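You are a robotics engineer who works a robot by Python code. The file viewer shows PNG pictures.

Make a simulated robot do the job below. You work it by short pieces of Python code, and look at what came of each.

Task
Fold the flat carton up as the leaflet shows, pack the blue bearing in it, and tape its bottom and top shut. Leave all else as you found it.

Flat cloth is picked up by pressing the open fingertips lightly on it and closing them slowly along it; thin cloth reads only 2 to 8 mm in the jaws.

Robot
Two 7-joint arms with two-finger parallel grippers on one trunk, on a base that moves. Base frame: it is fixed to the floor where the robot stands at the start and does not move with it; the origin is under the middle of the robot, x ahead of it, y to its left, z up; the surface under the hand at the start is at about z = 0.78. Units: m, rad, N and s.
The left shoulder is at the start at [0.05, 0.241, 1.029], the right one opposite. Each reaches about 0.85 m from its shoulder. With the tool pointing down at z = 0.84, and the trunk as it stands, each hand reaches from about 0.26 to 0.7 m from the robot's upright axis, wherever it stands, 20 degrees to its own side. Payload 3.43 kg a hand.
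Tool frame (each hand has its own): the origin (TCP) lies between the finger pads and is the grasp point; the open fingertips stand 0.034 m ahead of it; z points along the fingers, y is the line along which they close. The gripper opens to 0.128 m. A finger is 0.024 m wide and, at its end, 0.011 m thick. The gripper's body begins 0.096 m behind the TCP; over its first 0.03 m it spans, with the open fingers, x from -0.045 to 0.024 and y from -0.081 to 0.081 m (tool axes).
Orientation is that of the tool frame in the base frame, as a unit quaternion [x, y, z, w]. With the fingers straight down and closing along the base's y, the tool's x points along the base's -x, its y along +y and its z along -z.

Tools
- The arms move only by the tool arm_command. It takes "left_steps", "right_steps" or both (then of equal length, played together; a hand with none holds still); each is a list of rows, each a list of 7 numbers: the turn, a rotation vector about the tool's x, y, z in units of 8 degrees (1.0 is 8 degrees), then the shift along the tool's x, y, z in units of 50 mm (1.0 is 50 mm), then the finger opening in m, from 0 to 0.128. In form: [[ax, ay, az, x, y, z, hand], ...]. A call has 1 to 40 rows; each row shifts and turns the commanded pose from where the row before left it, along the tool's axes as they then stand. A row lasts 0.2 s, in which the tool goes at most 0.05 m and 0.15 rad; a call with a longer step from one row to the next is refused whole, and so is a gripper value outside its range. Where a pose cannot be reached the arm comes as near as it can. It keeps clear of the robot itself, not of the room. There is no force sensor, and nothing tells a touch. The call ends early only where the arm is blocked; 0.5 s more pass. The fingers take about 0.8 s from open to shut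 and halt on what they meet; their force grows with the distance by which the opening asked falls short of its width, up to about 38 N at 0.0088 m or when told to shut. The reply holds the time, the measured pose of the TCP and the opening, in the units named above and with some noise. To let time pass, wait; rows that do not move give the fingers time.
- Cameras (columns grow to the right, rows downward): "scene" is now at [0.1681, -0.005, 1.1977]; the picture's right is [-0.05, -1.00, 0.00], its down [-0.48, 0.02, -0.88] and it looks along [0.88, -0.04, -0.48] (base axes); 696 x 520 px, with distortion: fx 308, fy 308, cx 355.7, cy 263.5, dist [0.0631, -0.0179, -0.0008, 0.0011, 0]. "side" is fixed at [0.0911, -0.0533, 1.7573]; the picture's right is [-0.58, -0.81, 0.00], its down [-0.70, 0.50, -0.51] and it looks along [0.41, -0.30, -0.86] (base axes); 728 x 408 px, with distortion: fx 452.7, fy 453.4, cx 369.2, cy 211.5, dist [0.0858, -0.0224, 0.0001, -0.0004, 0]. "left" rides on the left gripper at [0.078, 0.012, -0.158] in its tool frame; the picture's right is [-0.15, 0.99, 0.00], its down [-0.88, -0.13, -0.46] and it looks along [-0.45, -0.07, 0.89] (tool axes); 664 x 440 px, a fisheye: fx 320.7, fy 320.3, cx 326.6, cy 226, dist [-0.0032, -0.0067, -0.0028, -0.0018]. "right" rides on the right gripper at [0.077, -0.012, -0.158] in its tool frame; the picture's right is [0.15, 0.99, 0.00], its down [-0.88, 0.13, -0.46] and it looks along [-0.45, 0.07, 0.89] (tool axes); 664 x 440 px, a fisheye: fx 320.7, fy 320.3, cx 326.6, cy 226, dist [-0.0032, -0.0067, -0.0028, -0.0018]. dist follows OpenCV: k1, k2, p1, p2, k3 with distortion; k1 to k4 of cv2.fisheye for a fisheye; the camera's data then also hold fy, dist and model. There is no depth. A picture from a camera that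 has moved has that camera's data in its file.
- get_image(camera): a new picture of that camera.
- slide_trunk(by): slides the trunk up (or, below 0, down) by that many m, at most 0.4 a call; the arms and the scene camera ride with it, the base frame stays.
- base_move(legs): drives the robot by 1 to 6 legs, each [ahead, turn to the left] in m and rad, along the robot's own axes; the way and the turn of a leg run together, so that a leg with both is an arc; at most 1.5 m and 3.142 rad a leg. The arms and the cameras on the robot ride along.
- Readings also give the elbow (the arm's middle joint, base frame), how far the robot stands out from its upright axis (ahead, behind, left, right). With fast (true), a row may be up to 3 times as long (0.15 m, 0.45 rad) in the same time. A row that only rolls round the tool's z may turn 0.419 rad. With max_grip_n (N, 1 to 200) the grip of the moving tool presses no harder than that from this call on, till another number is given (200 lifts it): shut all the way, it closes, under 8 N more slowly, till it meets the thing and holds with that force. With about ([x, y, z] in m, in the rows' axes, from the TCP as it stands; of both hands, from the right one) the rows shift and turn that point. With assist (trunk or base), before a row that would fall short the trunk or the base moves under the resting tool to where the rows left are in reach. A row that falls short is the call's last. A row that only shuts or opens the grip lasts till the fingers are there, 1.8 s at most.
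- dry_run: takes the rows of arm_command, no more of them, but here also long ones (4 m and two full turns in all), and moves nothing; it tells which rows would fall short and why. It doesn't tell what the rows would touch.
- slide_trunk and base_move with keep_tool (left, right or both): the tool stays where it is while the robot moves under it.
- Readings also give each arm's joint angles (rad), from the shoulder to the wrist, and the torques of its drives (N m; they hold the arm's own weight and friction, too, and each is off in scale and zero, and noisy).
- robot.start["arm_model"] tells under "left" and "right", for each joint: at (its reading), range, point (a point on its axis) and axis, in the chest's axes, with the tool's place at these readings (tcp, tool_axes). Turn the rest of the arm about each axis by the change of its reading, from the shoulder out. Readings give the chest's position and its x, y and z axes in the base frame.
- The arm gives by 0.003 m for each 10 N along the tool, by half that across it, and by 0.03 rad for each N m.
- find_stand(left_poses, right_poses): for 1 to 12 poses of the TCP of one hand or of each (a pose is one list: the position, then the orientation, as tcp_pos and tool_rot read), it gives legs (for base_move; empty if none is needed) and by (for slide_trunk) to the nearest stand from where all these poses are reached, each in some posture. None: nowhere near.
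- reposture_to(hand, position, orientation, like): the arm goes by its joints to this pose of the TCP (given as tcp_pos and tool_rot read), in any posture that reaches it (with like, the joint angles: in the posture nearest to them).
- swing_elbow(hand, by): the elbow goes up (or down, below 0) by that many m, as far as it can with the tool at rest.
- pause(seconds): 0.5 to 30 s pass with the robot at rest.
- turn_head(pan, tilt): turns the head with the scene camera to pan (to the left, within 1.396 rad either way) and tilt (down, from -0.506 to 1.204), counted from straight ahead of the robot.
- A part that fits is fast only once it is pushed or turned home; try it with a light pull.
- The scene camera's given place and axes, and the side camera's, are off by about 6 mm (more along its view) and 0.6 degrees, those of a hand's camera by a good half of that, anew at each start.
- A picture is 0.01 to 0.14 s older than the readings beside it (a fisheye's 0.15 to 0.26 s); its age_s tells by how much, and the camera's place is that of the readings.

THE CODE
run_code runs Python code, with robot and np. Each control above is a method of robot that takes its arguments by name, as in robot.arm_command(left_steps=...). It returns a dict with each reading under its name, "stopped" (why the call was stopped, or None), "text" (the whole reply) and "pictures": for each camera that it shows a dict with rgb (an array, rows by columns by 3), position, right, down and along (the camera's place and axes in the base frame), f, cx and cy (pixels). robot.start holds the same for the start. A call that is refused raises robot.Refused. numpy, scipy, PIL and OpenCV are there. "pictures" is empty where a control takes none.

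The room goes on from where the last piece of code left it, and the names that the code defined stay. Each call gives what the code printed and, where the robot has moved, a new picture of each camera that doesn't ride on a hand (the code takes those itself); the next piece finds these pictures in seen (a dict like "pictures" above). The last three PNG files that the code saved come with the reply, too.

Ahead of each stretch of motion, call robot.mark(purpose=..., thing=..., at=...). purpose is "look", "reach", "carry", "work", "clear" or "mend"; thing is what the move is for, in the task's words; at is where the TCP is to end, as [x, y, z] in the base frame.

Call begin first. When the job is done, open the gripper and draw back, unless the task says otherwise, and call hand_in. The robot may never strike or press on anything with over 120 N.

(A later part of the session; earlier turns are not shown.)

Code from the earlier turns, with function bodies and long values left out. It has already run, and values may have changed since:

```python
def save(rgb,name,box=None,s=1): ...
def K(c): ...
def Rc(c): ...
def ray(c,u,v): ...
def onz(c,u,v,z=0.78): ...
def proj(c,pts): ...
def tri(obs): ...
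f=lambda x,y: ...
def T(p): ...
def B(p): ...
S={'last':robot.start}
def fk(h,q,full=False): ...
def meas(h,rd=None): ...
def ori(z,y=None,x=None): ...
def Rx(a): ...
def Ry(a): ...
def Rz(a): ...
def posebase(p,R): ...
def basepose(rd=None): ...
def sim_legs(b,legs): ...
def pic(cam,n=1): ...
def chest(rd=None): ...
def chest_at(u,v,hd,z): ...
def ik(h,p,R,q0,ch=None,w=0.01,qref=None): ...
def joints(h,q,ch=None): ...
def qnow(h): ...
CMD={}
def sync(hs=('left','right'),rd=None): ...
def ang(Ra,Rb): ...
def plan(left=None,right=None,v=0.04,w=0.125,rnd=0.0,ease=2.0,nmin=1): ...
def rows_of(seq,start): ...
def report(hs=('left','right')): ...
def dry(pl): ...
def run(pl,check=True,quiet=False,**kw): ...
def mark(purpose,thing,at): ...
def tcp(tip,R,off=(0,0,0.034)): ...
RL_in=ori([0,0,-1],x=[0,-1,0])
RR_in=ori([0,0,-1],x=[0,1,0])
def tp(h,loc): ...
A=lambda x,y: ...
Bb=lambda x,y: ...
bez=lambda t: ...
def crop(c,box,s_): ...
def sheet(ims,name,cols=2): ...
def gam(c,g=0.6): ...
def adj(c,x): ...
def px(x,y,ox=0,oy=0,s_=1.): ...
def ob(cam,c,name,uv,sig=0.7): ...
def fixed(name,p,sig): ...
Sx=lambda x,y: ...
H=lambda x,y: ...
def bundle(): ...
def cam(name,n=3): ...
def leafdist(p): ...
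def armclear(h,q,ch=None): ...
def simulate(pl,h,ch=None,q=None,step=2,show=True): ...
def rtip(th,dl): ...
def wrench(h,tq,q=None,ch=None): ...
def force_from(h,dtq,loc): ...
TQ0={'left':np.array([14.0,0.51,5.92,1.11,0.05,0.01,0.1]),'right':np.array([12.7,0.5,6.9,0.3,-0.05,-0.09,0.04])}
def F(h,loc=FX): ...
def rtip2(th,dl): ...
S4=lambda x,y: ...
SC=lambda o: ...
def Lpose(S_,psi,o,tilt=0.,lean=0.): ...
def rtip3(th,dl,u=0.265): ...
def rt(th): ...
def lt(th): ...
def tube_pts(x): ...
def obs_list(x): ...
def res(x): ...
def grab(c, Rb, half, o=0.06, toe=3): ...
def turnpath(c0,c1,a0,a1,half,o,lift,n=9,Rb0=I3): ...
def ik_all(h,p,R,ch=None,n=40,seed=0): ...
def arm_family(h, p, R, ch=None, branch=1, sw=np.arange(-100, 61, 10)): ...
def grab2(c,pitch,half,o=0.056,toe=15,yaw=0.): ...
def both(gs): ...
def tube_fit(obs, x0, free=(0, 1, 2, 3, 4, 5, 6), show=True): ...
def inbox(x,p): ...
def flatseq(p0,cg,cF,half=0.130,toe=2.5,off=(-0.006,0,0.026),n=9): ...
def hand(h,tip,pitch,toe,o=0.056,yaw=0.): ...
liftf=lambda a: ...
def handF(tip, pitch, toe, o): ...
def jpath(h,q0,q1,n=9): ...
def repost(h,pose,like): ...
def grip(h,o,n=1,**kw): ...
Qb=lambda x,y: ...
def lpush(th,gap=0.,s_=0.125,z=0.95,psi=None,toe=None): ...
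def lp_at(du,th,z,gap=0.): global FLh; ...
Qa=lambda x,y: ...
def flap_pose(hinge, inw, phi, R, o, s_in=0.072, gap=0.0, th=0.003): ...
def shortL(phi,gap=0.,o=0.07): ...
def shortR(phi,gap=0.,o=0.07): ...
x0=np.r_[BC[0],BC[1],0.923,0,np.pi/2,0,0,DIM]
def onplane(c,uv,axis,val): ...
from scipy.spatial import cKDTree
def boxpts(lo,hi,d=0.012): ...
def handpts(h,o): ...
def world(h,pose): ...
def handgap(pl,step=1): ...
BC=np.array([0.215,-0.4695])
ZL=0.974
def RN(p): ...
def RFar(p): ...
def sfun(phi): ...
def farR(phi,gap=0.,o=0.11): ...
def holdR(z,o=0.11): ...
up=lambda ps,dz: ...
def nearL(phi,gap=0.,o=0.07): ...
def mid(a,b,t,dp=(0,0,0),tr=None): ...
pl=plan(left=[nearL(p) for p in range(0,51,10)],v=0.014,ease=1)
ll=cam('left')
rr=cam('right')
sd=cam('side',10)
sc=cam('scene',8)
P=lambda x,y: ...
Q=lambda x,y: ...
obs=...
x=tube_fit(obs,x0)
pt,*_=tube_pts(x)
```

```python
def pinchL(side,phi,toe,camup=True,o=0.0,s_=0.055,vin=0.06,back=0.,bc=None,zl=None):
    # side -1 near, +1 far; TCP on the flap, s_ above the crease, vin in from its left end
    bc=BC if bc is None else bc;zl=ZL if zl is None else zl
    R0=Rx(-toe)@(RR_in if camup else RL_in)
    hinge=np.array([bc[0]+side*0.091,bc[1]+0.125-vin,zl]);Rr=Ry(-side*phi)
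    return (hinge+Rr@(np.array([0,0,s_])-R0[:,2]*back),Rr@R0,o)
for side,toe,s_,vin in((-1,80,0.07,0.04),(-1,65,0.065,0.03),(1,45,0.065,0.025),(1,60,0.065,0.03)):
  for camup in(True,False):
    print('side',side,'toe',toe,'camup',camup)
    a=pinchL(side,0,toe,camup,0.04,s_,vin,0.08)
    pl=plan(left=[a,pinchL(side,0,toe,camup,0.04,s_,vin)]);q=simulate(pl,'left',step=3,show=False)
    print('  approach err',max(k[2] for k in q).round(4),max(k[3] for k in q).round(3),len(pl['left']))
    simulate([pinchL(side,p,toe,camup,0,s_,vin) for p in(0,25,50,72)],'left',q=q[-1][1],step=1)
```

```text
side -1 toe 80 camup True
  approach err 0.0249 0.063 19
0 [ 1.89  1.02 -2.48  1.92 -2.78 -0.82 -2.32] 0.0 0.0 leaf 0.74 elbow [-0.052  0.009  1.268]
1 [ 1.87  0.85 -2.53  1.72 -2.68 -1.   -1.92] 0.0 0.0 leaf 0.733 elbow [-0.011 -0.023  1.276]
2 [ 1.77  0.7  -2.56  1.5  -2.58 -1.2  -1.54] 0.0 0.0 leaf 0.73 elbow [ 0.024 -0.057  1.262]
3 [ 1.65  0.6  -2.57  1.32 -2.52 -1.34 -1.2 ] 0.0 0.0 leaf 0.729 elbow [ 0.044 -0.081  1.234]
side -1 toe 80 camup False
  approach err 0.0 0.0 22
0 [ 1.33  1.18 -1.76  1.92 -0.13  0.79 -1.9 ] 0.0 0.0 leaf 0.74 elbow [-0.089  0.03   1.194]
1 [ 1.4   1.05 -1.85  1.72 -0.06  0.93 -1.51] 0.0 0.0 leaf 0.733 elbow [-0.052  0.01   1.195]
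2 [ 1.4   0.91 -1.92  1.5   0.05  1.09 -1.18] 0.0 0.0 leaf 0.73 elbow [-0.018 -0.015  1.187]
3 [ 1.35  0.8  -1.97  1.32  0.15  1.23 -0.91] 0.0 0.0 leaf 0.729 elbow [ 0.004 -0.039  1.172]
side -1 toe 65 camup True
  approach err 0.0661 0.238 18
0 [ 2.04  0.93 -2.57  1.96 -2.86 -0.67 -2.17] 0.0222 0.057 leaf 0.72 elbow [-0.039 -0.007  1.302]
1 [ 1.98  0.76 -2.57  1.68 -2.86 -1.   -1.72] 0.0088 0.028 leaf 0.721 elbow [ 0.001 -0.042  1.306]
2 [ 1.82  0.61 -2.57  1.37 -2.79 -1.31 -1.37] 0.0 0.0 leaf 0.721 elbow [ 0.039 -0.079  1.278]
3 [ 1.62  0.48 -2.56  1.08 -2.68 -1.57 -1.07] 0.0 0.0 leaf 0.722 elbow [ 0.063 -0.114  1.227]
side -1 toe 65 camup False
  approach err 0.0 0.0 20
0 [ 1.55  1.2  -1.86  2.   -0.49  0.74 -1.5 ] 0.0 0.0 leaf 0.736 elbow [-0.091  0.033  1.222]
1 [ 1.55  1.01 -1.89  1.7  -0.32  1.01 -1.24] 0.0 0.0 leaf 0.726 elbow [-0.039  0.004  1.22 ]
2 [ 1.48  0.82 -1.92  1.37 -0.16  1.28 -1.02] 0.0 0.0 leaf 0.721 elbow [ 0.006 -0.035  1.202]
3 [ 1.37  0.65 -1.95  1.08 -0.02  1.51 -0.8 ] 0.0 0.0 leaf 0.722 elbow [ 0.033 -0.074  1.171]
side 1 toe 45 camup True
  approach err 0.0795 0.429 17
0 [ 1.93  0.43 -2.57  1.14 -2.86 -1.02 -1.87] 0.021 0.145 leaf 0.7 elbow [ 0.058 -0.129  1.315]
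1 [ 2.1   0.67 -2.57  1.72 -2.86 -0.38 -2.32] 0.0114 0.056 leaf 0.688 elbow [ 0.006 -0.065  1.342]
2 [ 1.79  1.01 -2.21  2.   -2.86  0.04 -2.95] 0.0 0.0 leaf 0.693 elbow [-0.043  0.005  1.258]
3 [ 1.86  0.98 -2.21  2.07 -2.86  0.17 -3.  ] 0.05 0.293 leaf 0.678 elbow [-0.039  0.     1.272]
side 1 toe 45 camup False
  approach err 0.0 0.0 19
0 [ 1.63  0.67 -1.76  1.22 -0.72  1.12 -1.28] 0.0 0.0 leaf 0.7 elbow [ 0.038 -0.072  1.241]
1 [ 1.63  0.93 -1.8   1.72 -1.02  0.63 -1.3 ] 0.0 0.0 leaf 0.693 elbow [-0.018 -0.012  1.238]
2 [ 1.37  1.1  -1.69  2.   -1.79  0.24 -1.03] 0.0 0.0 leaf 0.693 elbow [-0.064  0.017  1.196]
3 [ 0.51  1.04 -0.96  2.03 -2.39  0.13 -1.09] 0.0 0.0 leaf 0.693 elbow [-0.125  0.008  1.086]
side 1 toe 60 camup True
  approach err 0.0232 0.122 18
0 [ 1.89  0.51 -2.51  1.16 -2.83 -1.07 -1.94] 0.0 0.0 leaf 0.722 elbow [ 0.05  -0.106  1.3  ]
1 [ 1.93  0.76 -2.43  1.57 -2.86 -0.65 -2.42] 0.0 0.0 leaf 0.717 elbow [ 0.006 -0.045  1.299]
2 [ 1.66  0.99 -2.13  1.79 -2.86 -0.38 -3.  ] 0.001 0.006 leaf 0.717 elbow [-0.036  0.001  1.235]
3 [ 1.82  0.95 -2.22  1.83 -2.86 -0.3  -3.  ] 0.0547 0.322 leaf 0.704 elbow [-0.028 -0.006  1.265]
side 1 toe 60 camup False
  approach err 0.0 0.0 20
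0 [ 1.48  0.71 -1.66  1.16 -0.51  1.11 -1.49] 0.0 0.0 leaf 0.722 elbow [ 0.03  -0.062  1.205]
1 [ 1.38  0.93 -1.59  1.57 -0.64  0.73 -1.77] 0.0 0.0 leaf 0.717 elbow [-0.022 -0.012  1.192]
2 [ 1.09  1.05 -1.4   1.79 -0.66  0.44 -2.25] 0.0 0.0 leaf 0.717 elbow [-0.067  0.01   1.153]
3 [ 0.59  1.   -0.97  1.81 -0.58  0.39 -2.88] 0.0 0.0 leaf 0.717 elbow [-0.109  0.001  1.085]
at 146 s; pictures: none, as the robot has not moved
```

```python
BC=np.array([0.226,-0.468])
pre=pinchL(-1,0,65,False,0.05,0.065,0.03,0.085)
c0=CMD['left']
W1=(c0[0]+[-0.008,0,0.002],c0[1],0.07)
W2=(c0[0]+[-0.058,0,0.012],RN(10),0.07)
W3=mid(W2,pre,0.62,(-0.025,0.025,0.03),tr=0.5)
pl=plan(left=[W1,W2,W3,pre],right=[holdR(1.015,0.116),holdR(1.018,0.116),holdR(1.01,0.116),holdR(0.965,0.116)],v=[0.03,0.016,0.04,0.04],rnd=0.5)
print(len(pl['left']),handgap(pl,2))
for i in range(0,len(pl['left']),2):
    w=world('left',pl['left'][i]);m=(w[:,2]<1.075)&(w[:,1]<BC[1]+0.14)
    print(i,np.round(pl['left'][i][0],3),'max u among low points',np.round(w[m][:,0].max(),3) if m.any() else None,'min u',w[:,0].min().round(3))
print(dry(pl))
```

```text
23 [0.047 0.066 0.085 0.089 0.064 0.044 0.044 0.078 0.089 0.087 0.079 0.077]
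0 [ 0.151 -0.47   1.047] max u among low points 0.174 min u -0.016
2 [ 0.143 -0.47   1.049] max u among low points 0.165 min u -0.025
4 [ 0.115 -0.469  1.055] max u among low points 0.134 min u -0.038
6 [ 0.095 -0.458  1.063] max u among low points 0.114 min u -0.042
8 [ 0.095 -0.425  1.072] max u among low points 0.117 min u -0.025
10 [ 0.095 -0.392  1.082] max u among low points 0.122 min u -0.01
12 [ 0.095 -0.359  1.092] max u among low points 0.124 min u 0.004
14 [ 0.098 -0.334  1.097] max u among low points 0.13 min u 0.022
16 [ 0.108 -0.323  1.091] max u among low points 0.143 min u 0.042
18 [ 0.118 -0.313  1.085] max u among low points 0.156 min u 0.046
20 [ 0.128 -0.303  1.079] max u among low points 0.165 min u 0.051
22 [ 0.135 -0.296  1.075] max u among low points 0.172 min u 0.054
every row is in reach
at 146 s; pictures: scene, side
```

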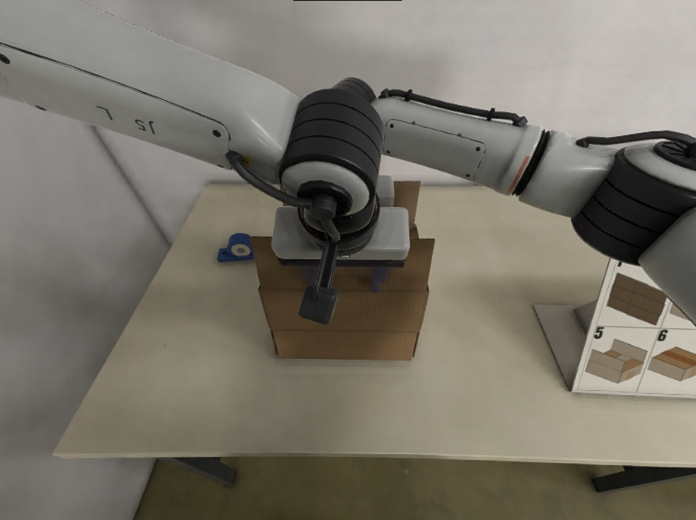

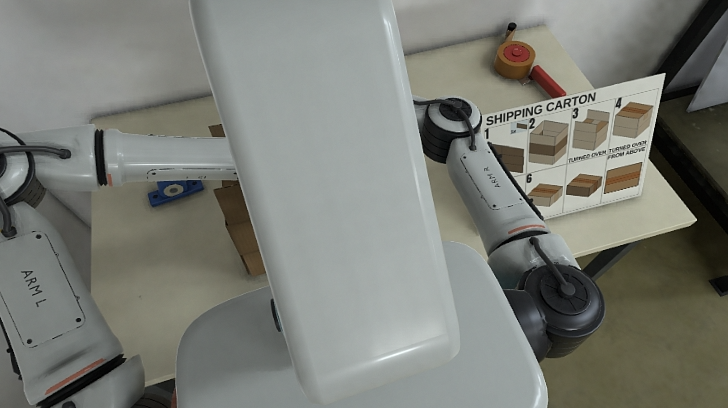

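```python
W2=(c0[0]+[-0.064,0,0.014],RN(8),0.07)
W3=mid(W2,pre,0.62,(-0.03,0.045,0.04),tr=0.55)
pl=plan(left=[W1,W2,W3,pre],right=[holdR(1.015,0.116),holdR(1.018,0.116),holdR(1.01,0.116),holdR(0.965,0.116)],v=[0.03,0.016,0.04,0.04],rnd=0.5)
flapN=boxpts([0.122,-0.594,0.974],[0.137,-0.343,1.062],0.005);tr_=cKDTree(flapN)
print([round(tr_.query(world('left',p))[0].min(),3) for p in pl['left'][5:]],handgap(pl,2).min())
mark('mend','near long flap of the carton',pre[0])
run(pl)
sc=cam('scene',6);ll=cam('left');rr=cam('right')
save(sc['rgb'],'a.png',(230,170,460,380),s=5)
save(ll['rgb'],'b.png',s=2.2);save(rr['rgb'],'c.png',s=2.2)
```

```text
[np.float64(0.005), np.float64(0.015), np.float64(0.014), np.float64(0.012), np.float64(0.01), np.float64(0.009), np.float64(0.009), np.float64(0.012), np.float64(0.018), np.float64(0.022), np.float64(0.019), np.float64(0.014), np.float64(0.01), np.float64(0.01), np.float64(0.012), np.float64(0.017), np.float64(0.022), np.float64(0.019)] 0.047
left p [ 0.1344 -0.2968  1.0746] err mm [-0.6 -0.9 -0.3] rot [-0.1 -0.1  0.1] open 0.0497 
   q [1.635, 1.347, -1.831, 1.888, -0.442, 1.012, -1.531] elbow [-0.129  0.051  1.231] tq [7.98, -0.92, 6.1, 1.01, 0.91, 0.1, 0.07]
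right p [ 0.2646 -0.4707  1.0024] err mm [-1.4 -2.7  3.4] rot [ 0.2 -0.3 -0.1] open 0.1159 
   q [1.508, 0.052, -1.445, 1.124, 1.456, -1.649, -2.059] elbow [ 0.106 -0.727  1.215] tq [13.37, -1.17, 5.27, -0.06, -0.05, 0.07, -0.01]
t 151.3 chest [-0.2579 -0.4938  1.2313]
at 151 s; pictures: scene, side, a.png, b.png, c.png
```

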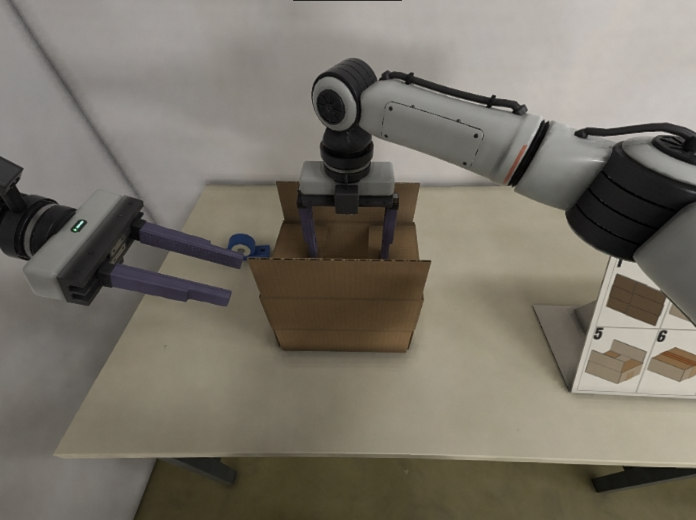

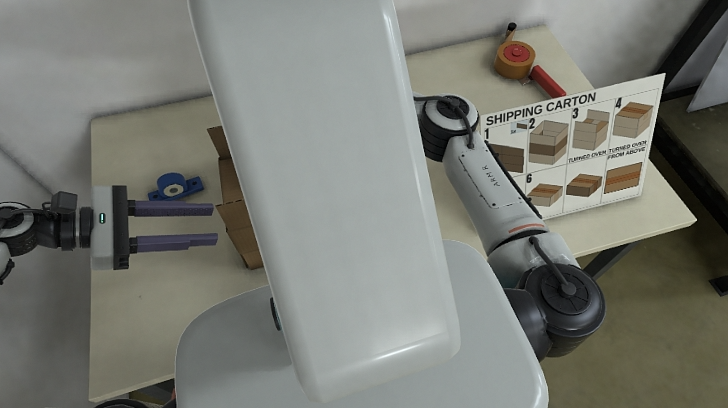

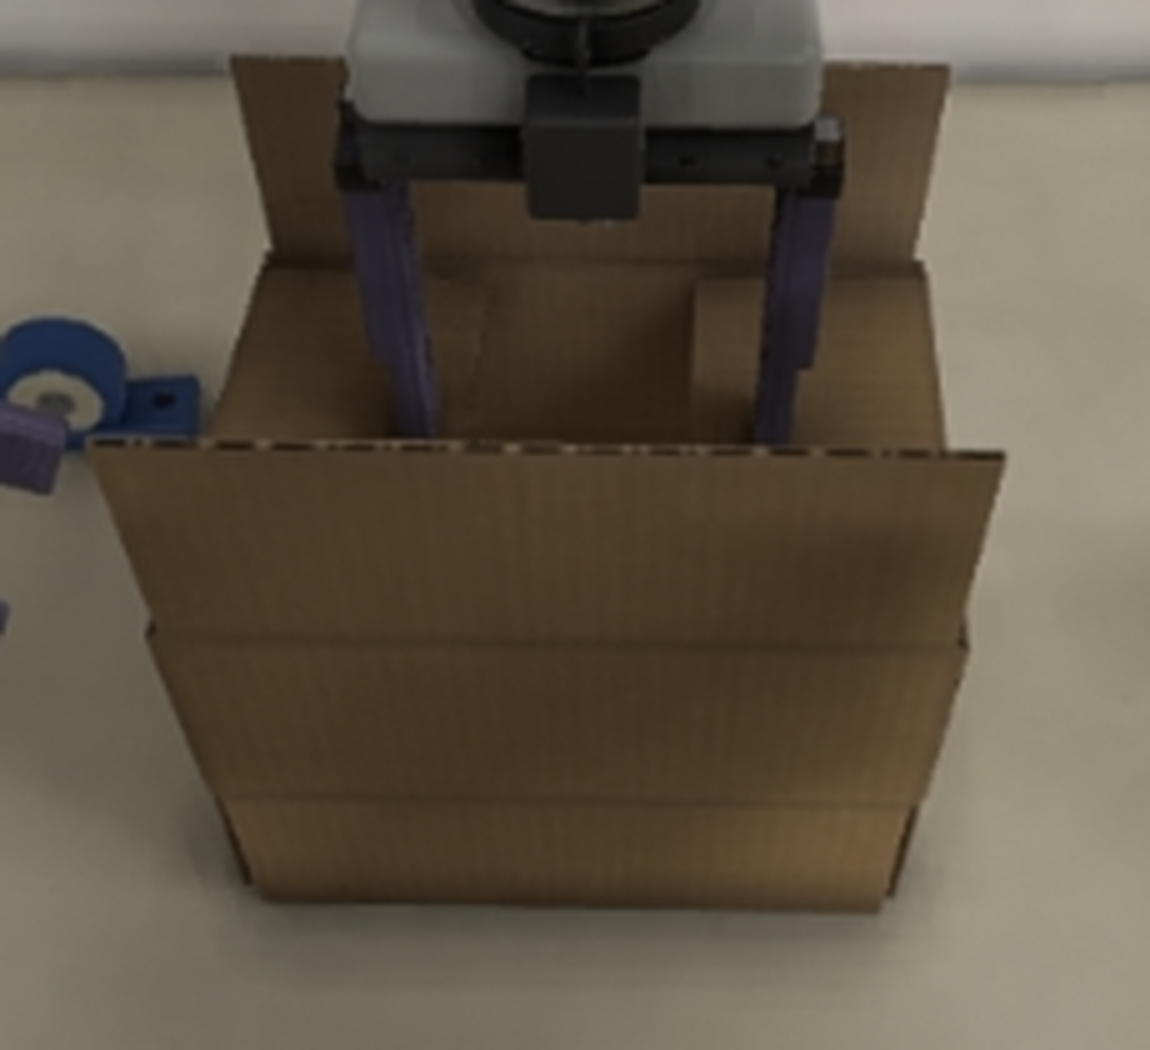

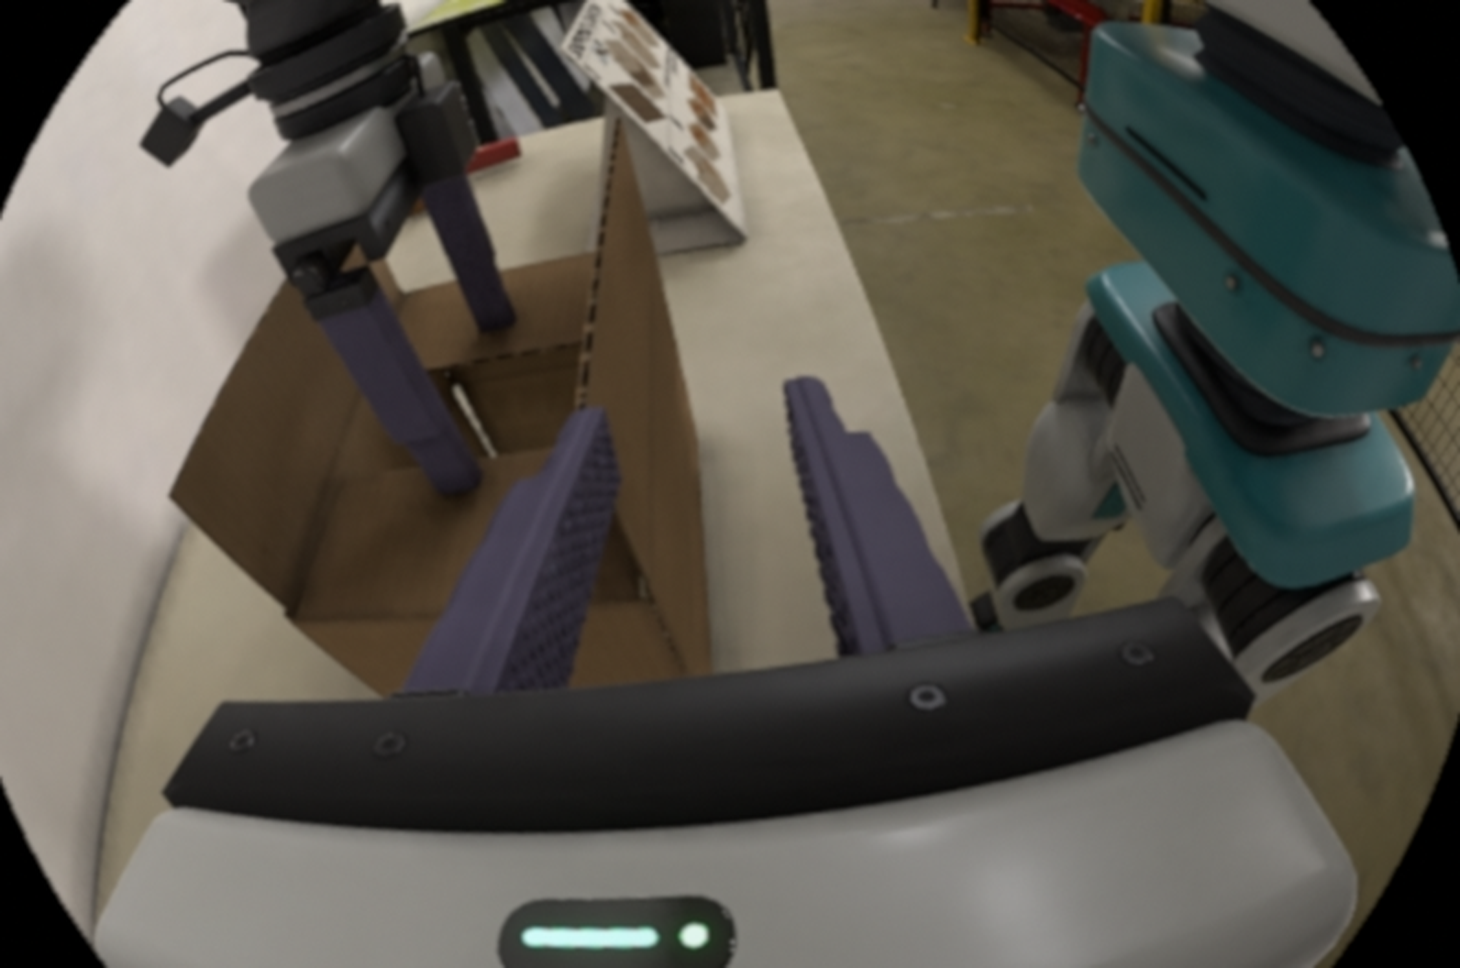

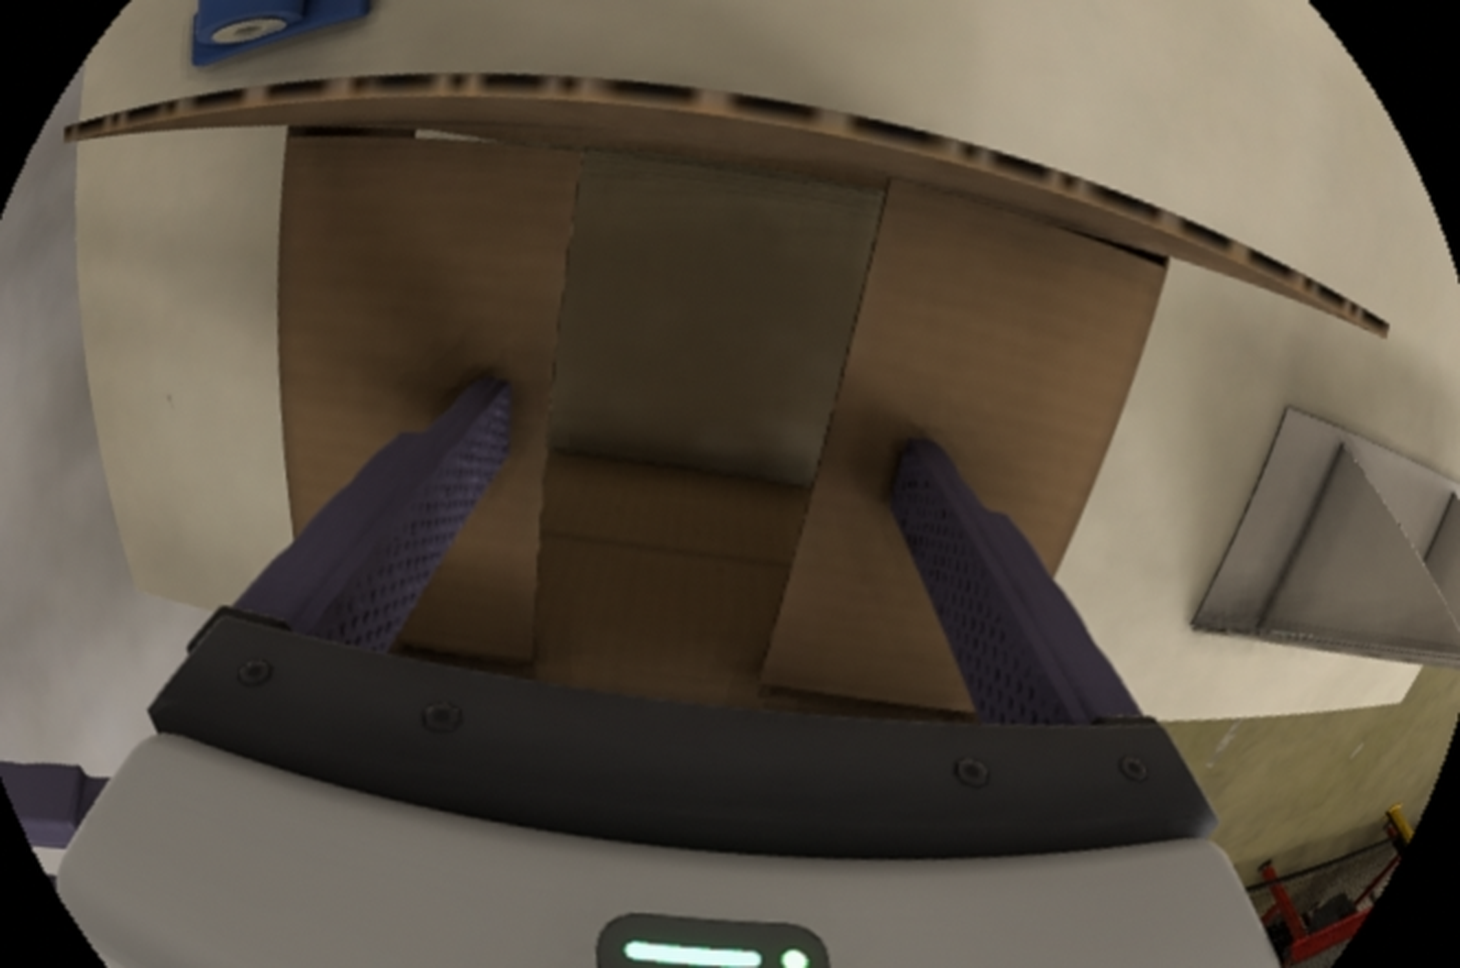

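```python
obs=[(sc,(-1,1,-1),P(147,632)),(sc,(-1,-1,-1),P(969,647)),(sc,(1,1,-1),P(218,795)),(sc,(1,-1,-1),P(926,805)),(sc,(-2,-1,1),P(949,66)),(sc,(-2,1,1),P(231,56)),(sc,(-1,-1,1),P(924,263)),(sc,(-1,1,1),P(265,262)),
(sc,(2,1,-1),P(258,900)),(sc,(2,-1,-1),P(880,912)),(ll,(-2,1,1),Q(171,495)),(ll,(-1,1,1),Q(286,613)),(rr,(-2,1,1),Q(65,131)),(rr,(-2,-1,1),Q(1388,327))]
x=tube_fit(obs,x0)
pt,*_=tube_pts(x)
print('near flap tips',onplane(sc,P(89,440),1,x[1]+0.125),onplane(sc,P(1005,455),1,x[1]-0.125))
p_,e_=tri([(sc,*P(1005,455)),(ll,*Q(615,120))]);print(T(p_),e_)
p_,e_=tri([(sc,*P(231,56)),(ll,*Q(171,495)),(rr,*Q(65,131))]);print(T(p_),e_)
for uv in(Q(615,120),Q(600,260),Q(581,400)): print(T(onz(ll,*uv,1.061)))
```

```text
c [ 0.2593 -0.465   0.9219] rot [-0.3143 90.102  -0.4283] shear -2.043523724476881 dims [0.2605 0.185  0.105  0.088 ] res [ 0.5  0.2 -0.8 -0.9 -0.2  0.7 -1.1  0.6 -0.3 -0.5  1.   0.6 -0.1 -1.3  1.1 -2.2  2.5  1.3  0.3  0.7 -0.7  0.  -2.5 -0.8  0.1  0.3 -0.7  0. ]
near flap tips [ 0.1606 -0.34    1.0717] [ 0.1769 -0.59    1.0531]
[ 0.1698 -0.5874  1.0624] [0.001, 0.001]
[ 0.3518 -0.3414  1.0614] [0.0013, 0.001, 0.0007]
[ 0.1713 -0.5935  1.061 ]
[ 0.1682 -0.4318  1.061 ]
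[ 0.1692 -0.3497  1.061 ]
at 151 s; pictures: none, as the robot has not moved
```

```python
BC=np.array([0.260,-0.4635])
pre=pinchL(-1,0,65,False,0.05,0.065,0.03,0.085)
pl=plan(left=[pre,pinchL(-1,0,65,False,0.035,0.065,0.03,0.05),pinchL(-1,0,65,False,0.022,0.065,0.03)],v=0.03,rnd=0.35)
mark('reach','near long flap of the carton',pl['left'][-1][0])
run(pl,quiet=True);grip('left',0.0)
TQ0['left']=np.array(S['last']['left_joint torques'])
ll=cam('left');rr=cam('right');save(np.concatenate([ll['rgb'],rr['rgb']],1),'a.png',s=1.3)
```

```text
left p [ 0.1667 -0.3683  1.0371] err mm [-2.3  0.2 -1.9] rot [-0.3 -0.4 -0. ] open 0.0026 
   q [1.595, 1.103, -1.901, 1.833, -0.387, 0.798, -1.585] elbow [-0.062  0.022  1.226] tq [9.96, -0.44, 6.22, 1.47, 0.81, 0.15, 0.16]
t 153.6 chest [-0.2581 -0.4934  1.2303]
at 154 s; pictures: scene, side, a.png
```

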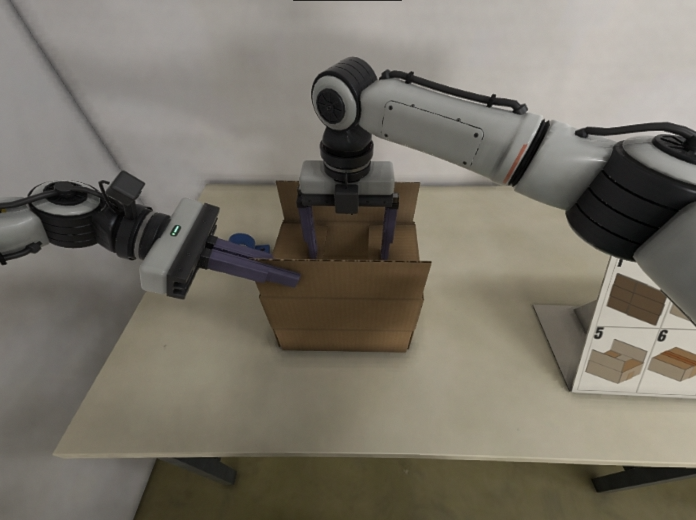

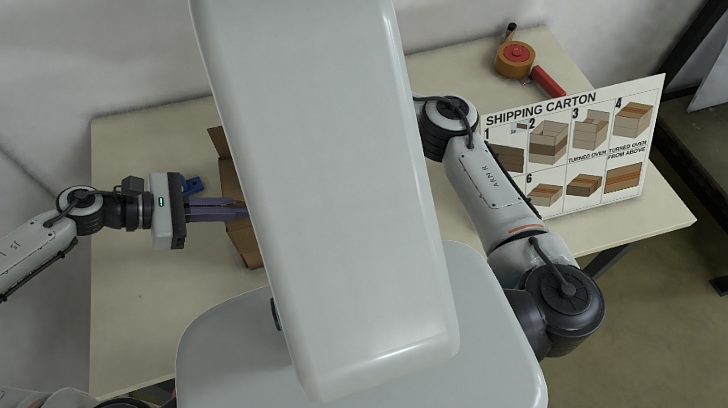

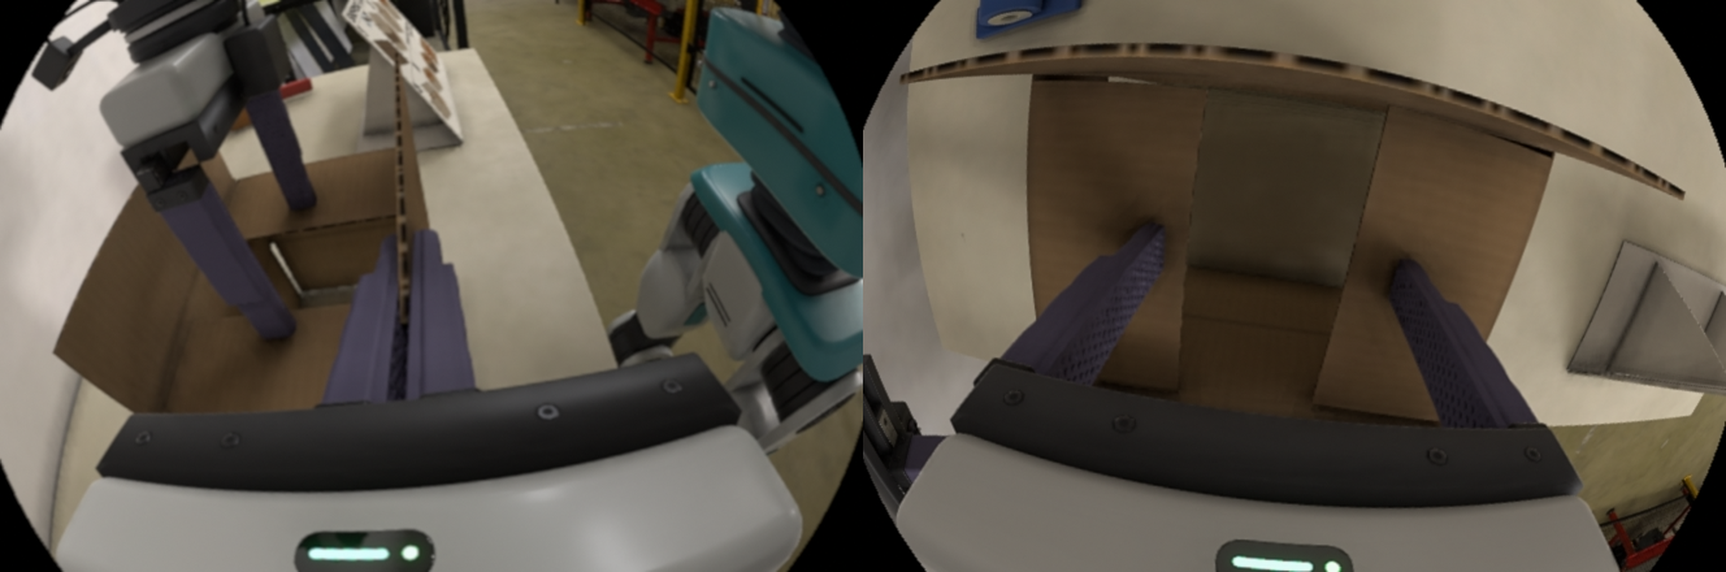

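```python
hr=CMD['right']
phis=np.linspace(8,64,8)
pl=plan(left=[up(pinchL(-1,p,65,False,0.0,0.065,0.03),-0.0015*min(1,p/16)) for p in phis],right=[(hr[0]+[0.024*p/64,0,0],hr[1],hr[2]) for p in phis],w=0.11,ease=1.5)
print(handgap(pl,3))
mark('work','near long flap of the carton',pl['left'][-1][0])
run(pl);print(F('left',(0,0,0)))
ll=cam('left');rr=cam('right');save(np.concatenate([ll['rgb'],rr['rgb']],1),'a.png',s=1.3)
sc=cam('scene',6);save(sc['rgb'],'b.png',(230,170,460,380),s=5)
```

```text
[0.055 0.053 0.043 0.04 ]
left p [ 0.229  -0.3693  1.0043] err mm [ 1.6 -0.8  3.3] rot [ 0.  -1.1  0.4] open 0.0026 
   q [1.417, 0.567, -1.979, 0.897, 0.0, 1.571, -0.906] elbow [ 0.051 -0.096  1.177] tq [13.23, -0.15, 3.77, 0.99, 0.74, 1.54, 0.45]
right p [ 0.2881 -0.4698  1.0011] err mm [-1.9 -1.8  2.1] rot [-0.   0.2 -0. ] open 0.1163 
   q [1.539, -0.005, -1.473, 0.956, 1.491, -1.634, -2.162] elbow [ 0.105 -0.705  1.219] tq [14.75, 0.39, 4.97, -0.72, -0.7, 0.47, -0.09]
t 156.5 chest [-0.2577 -0.4949  1.2265]
[-2.0348  3.5748  3.3428]
at 156 s; pictures: scene, side, a.png, b.png
```

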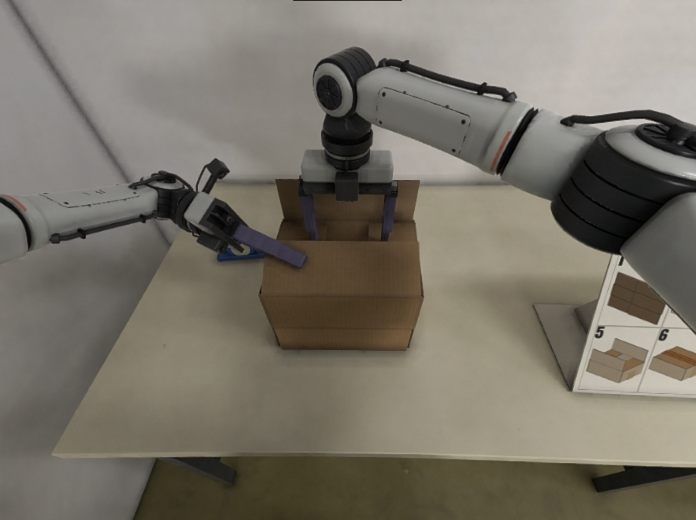

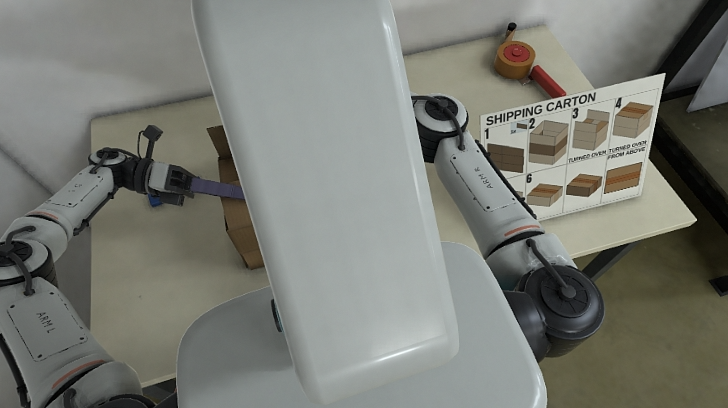

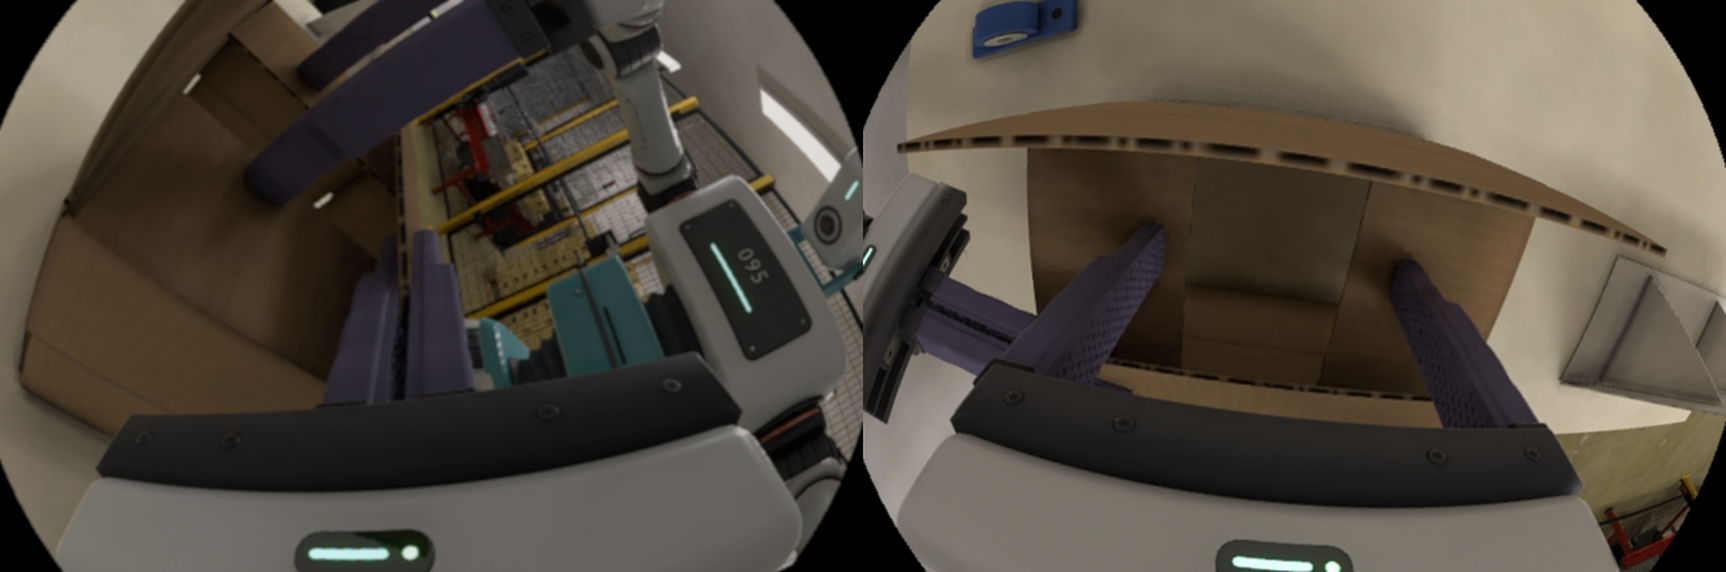

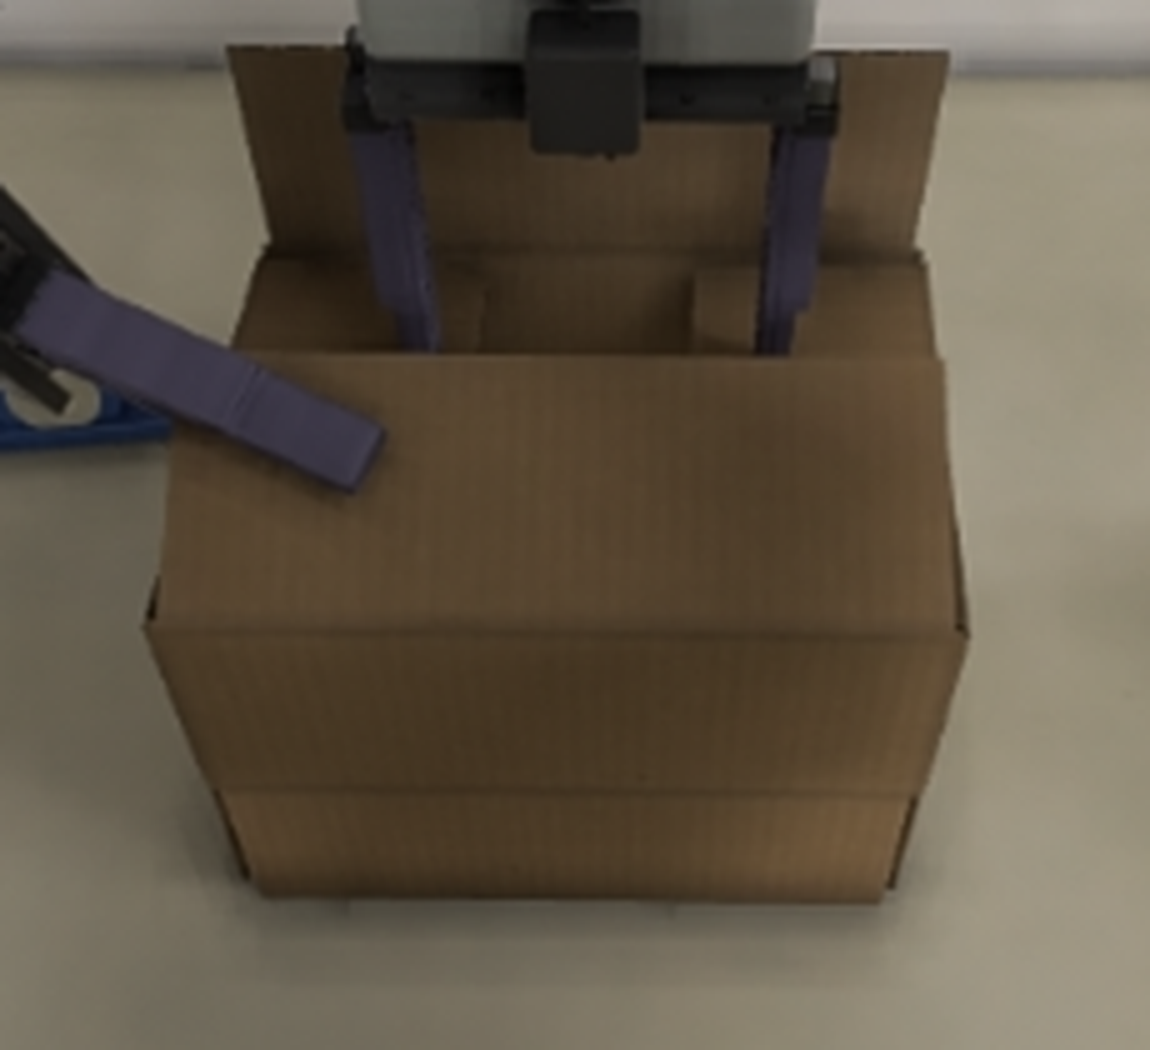

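```python
obs=[(sc,(-1,1,-1),P(145,625)),(sc,(-1,-1,-1),P(969,635)),(sc,(1,1,-1),P(215,790)),(sc,(1,-1,-1),P(922,795)),(sc,(-2,-1,1),P(950,51)),(sc,(-2,1,1),P(227,46)),(sc,(-1,-1,1),P(926,252)),(sc,(-1,1,1),P(263,248)),
(sc,(2,1,-1),P(258,896)),(sc,(2,-1,-1),P(880,903)),(rr,(-2,1,1),px(897-863.2,148,0,0,1.3)),(rr,(-2,-1,1),px(1666-863.2,250,0,0,1.3))]
x=tube_fit(obs,x0)
BC=np.array([x[0],x[1]])
def farR(phi,gap=0.,o=0.09,dv=0.012): return flap_pose([BC[0]+0.091,BC[1]+dv,ZL],[-1,0,0],phi,RFar(np.interp(phi,[0,90],[20,5])),o,s_in=np.interp(phi,[0,90],[0.076,0.07]),gap=gap,th=0.0015)
f0=farR(0,0.018);hr=CMD['right']
W1=(hr[0]+[0,0.004,0.085],RFar(8),0.10);W2=up(farR(0,-0.02),0.045);W3=up(f0,0.034)
pl=plan(right=[W1,W2,W3,f0],v=0.04,rnd=0.4)
flapF=boxpts([BC[0]+0.089,BC[1]-0.125,0.974],[BC[0]+0.093,BC[1]+0.125,1.062],0.004);tr_=cKDTree(flapF)
print([round(float(tr_.query(world('right',p))[0].min()),3) for p in pl['right']],handgap(pl,2).min());print(dry(pl))
q=simulate(pl,'right',step=3)
simulate([farR(p) for p in(0,30,60,90)],'right',q=q[-1][1],step=1)
print(handgap({'right':[farR(p) for p in(0,30,60,90)]}))
```

```text
c [ 0.2612 -0.4639  0.922 ] rot [-0.2857 90.144   0.3848] shear -1.8181737512812735 dims [0.2605 0.185  0.105  0.088 ] res [ 0.6 -0.8 -0.4 -1.2 -0.3 -0.1 -0.5  0.3 -1.   0.1  0.8 -0.3 -1.4 -1.2  0.3 -1.7  1.5  0.6 -0.2  0.5  0.4  0.3 -0.2  0.1]
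[0.046, 0.046, 0.042, 0.025, 0.03, 0.023, 0.017, 0.013] 0.043
every row is in reach
0 [ 1.56 -0.   -1.47  0.98  1.49 -1.64 -2.14] 0.0 0.0 leaf 0.285 elbow [ 0.106 -0.708  1.226]
3 [ 1.72  0.01 -1.43  1.07  1.43 -1.66 -2.07] 0.0 0.0 leaf 0.318 elbow [ 0.103 -0.711  1.275]
6 [ 1.72 -0.1  -1.48  0.81  1.35 -1.52 -2.22] 0.0 0.0 leaf 0.338 elbow [ 0.099 -0.679  1.273]
7 [ 1.7  -0.09 -1.49  0.82  1.34 -1.5  -2.21] 0.0 0.0 leaf 0.331 elbow [ 0.1   -0.681  1.267]
0 [ 1.7  -0.04 -1.49  0.96  1.33 -1.52 -2.13] 0.0 0.0 leaf 0.321 elbow [ 0.102 -0.696  1.267]
1 [ 1.68 -0.01 -1.48  1.06  1.39 -1.58 -2.06] 0.0 0.0 leaf 0.311 elbow [ 0.104 -0.707  1.262]
2 [ 1.63  0.   -1.48  1.09  1.42 -1.6  -2.04] 0.0 0.0 leaf 0.298 elbow [ 0.106 -0.711  1.247]
3 [ 1.57 -0.02 -1.49  1.02  1.45 -1.59 -2.09] 0.0 0.0 leaf 0.29 elbow [ 0.106 -0.703  1.227]
[0.104 0.084 0.055 0.043]
at 156 s; pictures: scene, side
```

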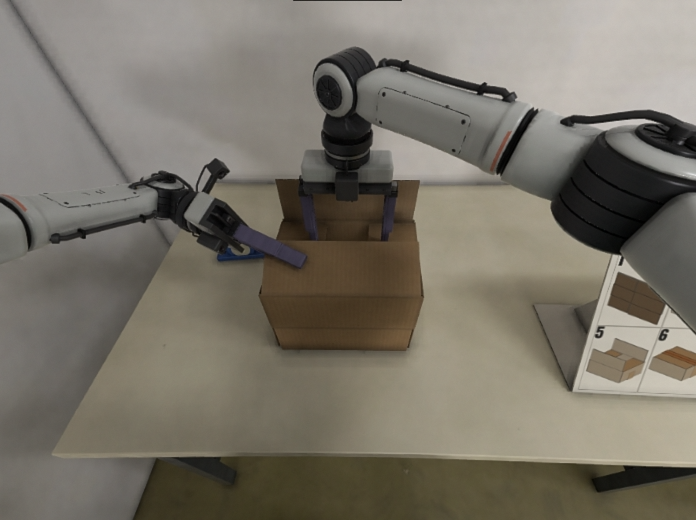

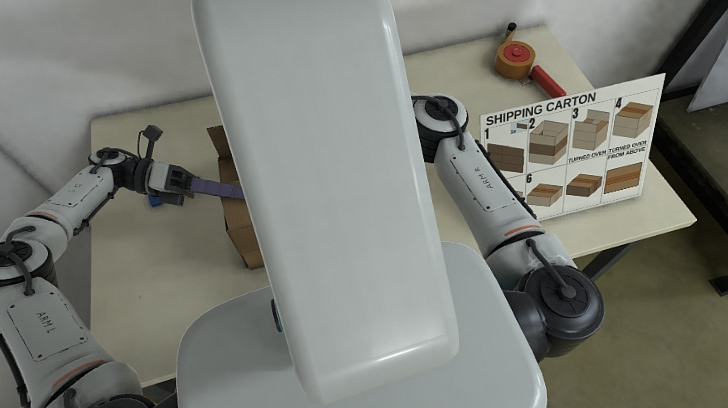

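```python
seq=[W1,W2,W3,f0]+[farR(p) for p in range(0,91,10)]
pl=plan(right=seq,v=[0.032,0.03,0.03,0.025]+[0.015]*10,rnd=0.3,ease=1.5)
print(len(pl['right']),[round(float(tr_.query(world('right',p))[0].min()),3) for p in pl['right'][:10]])
mark('work','far long flap of the carton',pl['right'][-1][0])
run(pl);report(('left',))
ll=cam('left');rr=cam('right');save(np.concatenate([ll['rgb'],rr['rgb']],1),'a.png',s=1.3)
sc=cam('scene',6);save(sc['rgb'],'b.png',(230,170,460,380),s=5)
```

```text
18 [0.046, 0.046, 0.044, 0.029, 0.028, 0.03, 0.025, 0.016, 0.006, 0.001]
right p [ 0.2903 -0.4546  1.0138] err mm [-1.  -2.7  3.4] rot [ 0.2 -0.1 -0.2] open 0.0896 
   q [1.552, -0.014, -1.464, 1.026, 1.426, -1.607, -2.089] elbow [ 0.107 -0.703  1.225] tq [12.58, -1.04, 4.6, 0.43, 0.04, -0.08, 0.07]
t 160.5 chest [-0.26   -0.4937  1.2285]
left p [ 0.2261 -0.37    1.0024] err mm [-1.4 -1.5  1.4] rot [ 0.  -0.7 -0.5] open 0.0025 
   q [1.41, 0.552, -1.981, 0.874, -0.003, 1.593, -0.908] elbow [ 0.052 -0.099  1.179] tq [14.5, 1.03, 4.31, -0.7, 1.27, 0.34, 0.38]
t 160.5 chest [-0.26   -0.4937  1.2285]
at 161 s; pictures: scene, side, a.png, b.png
```

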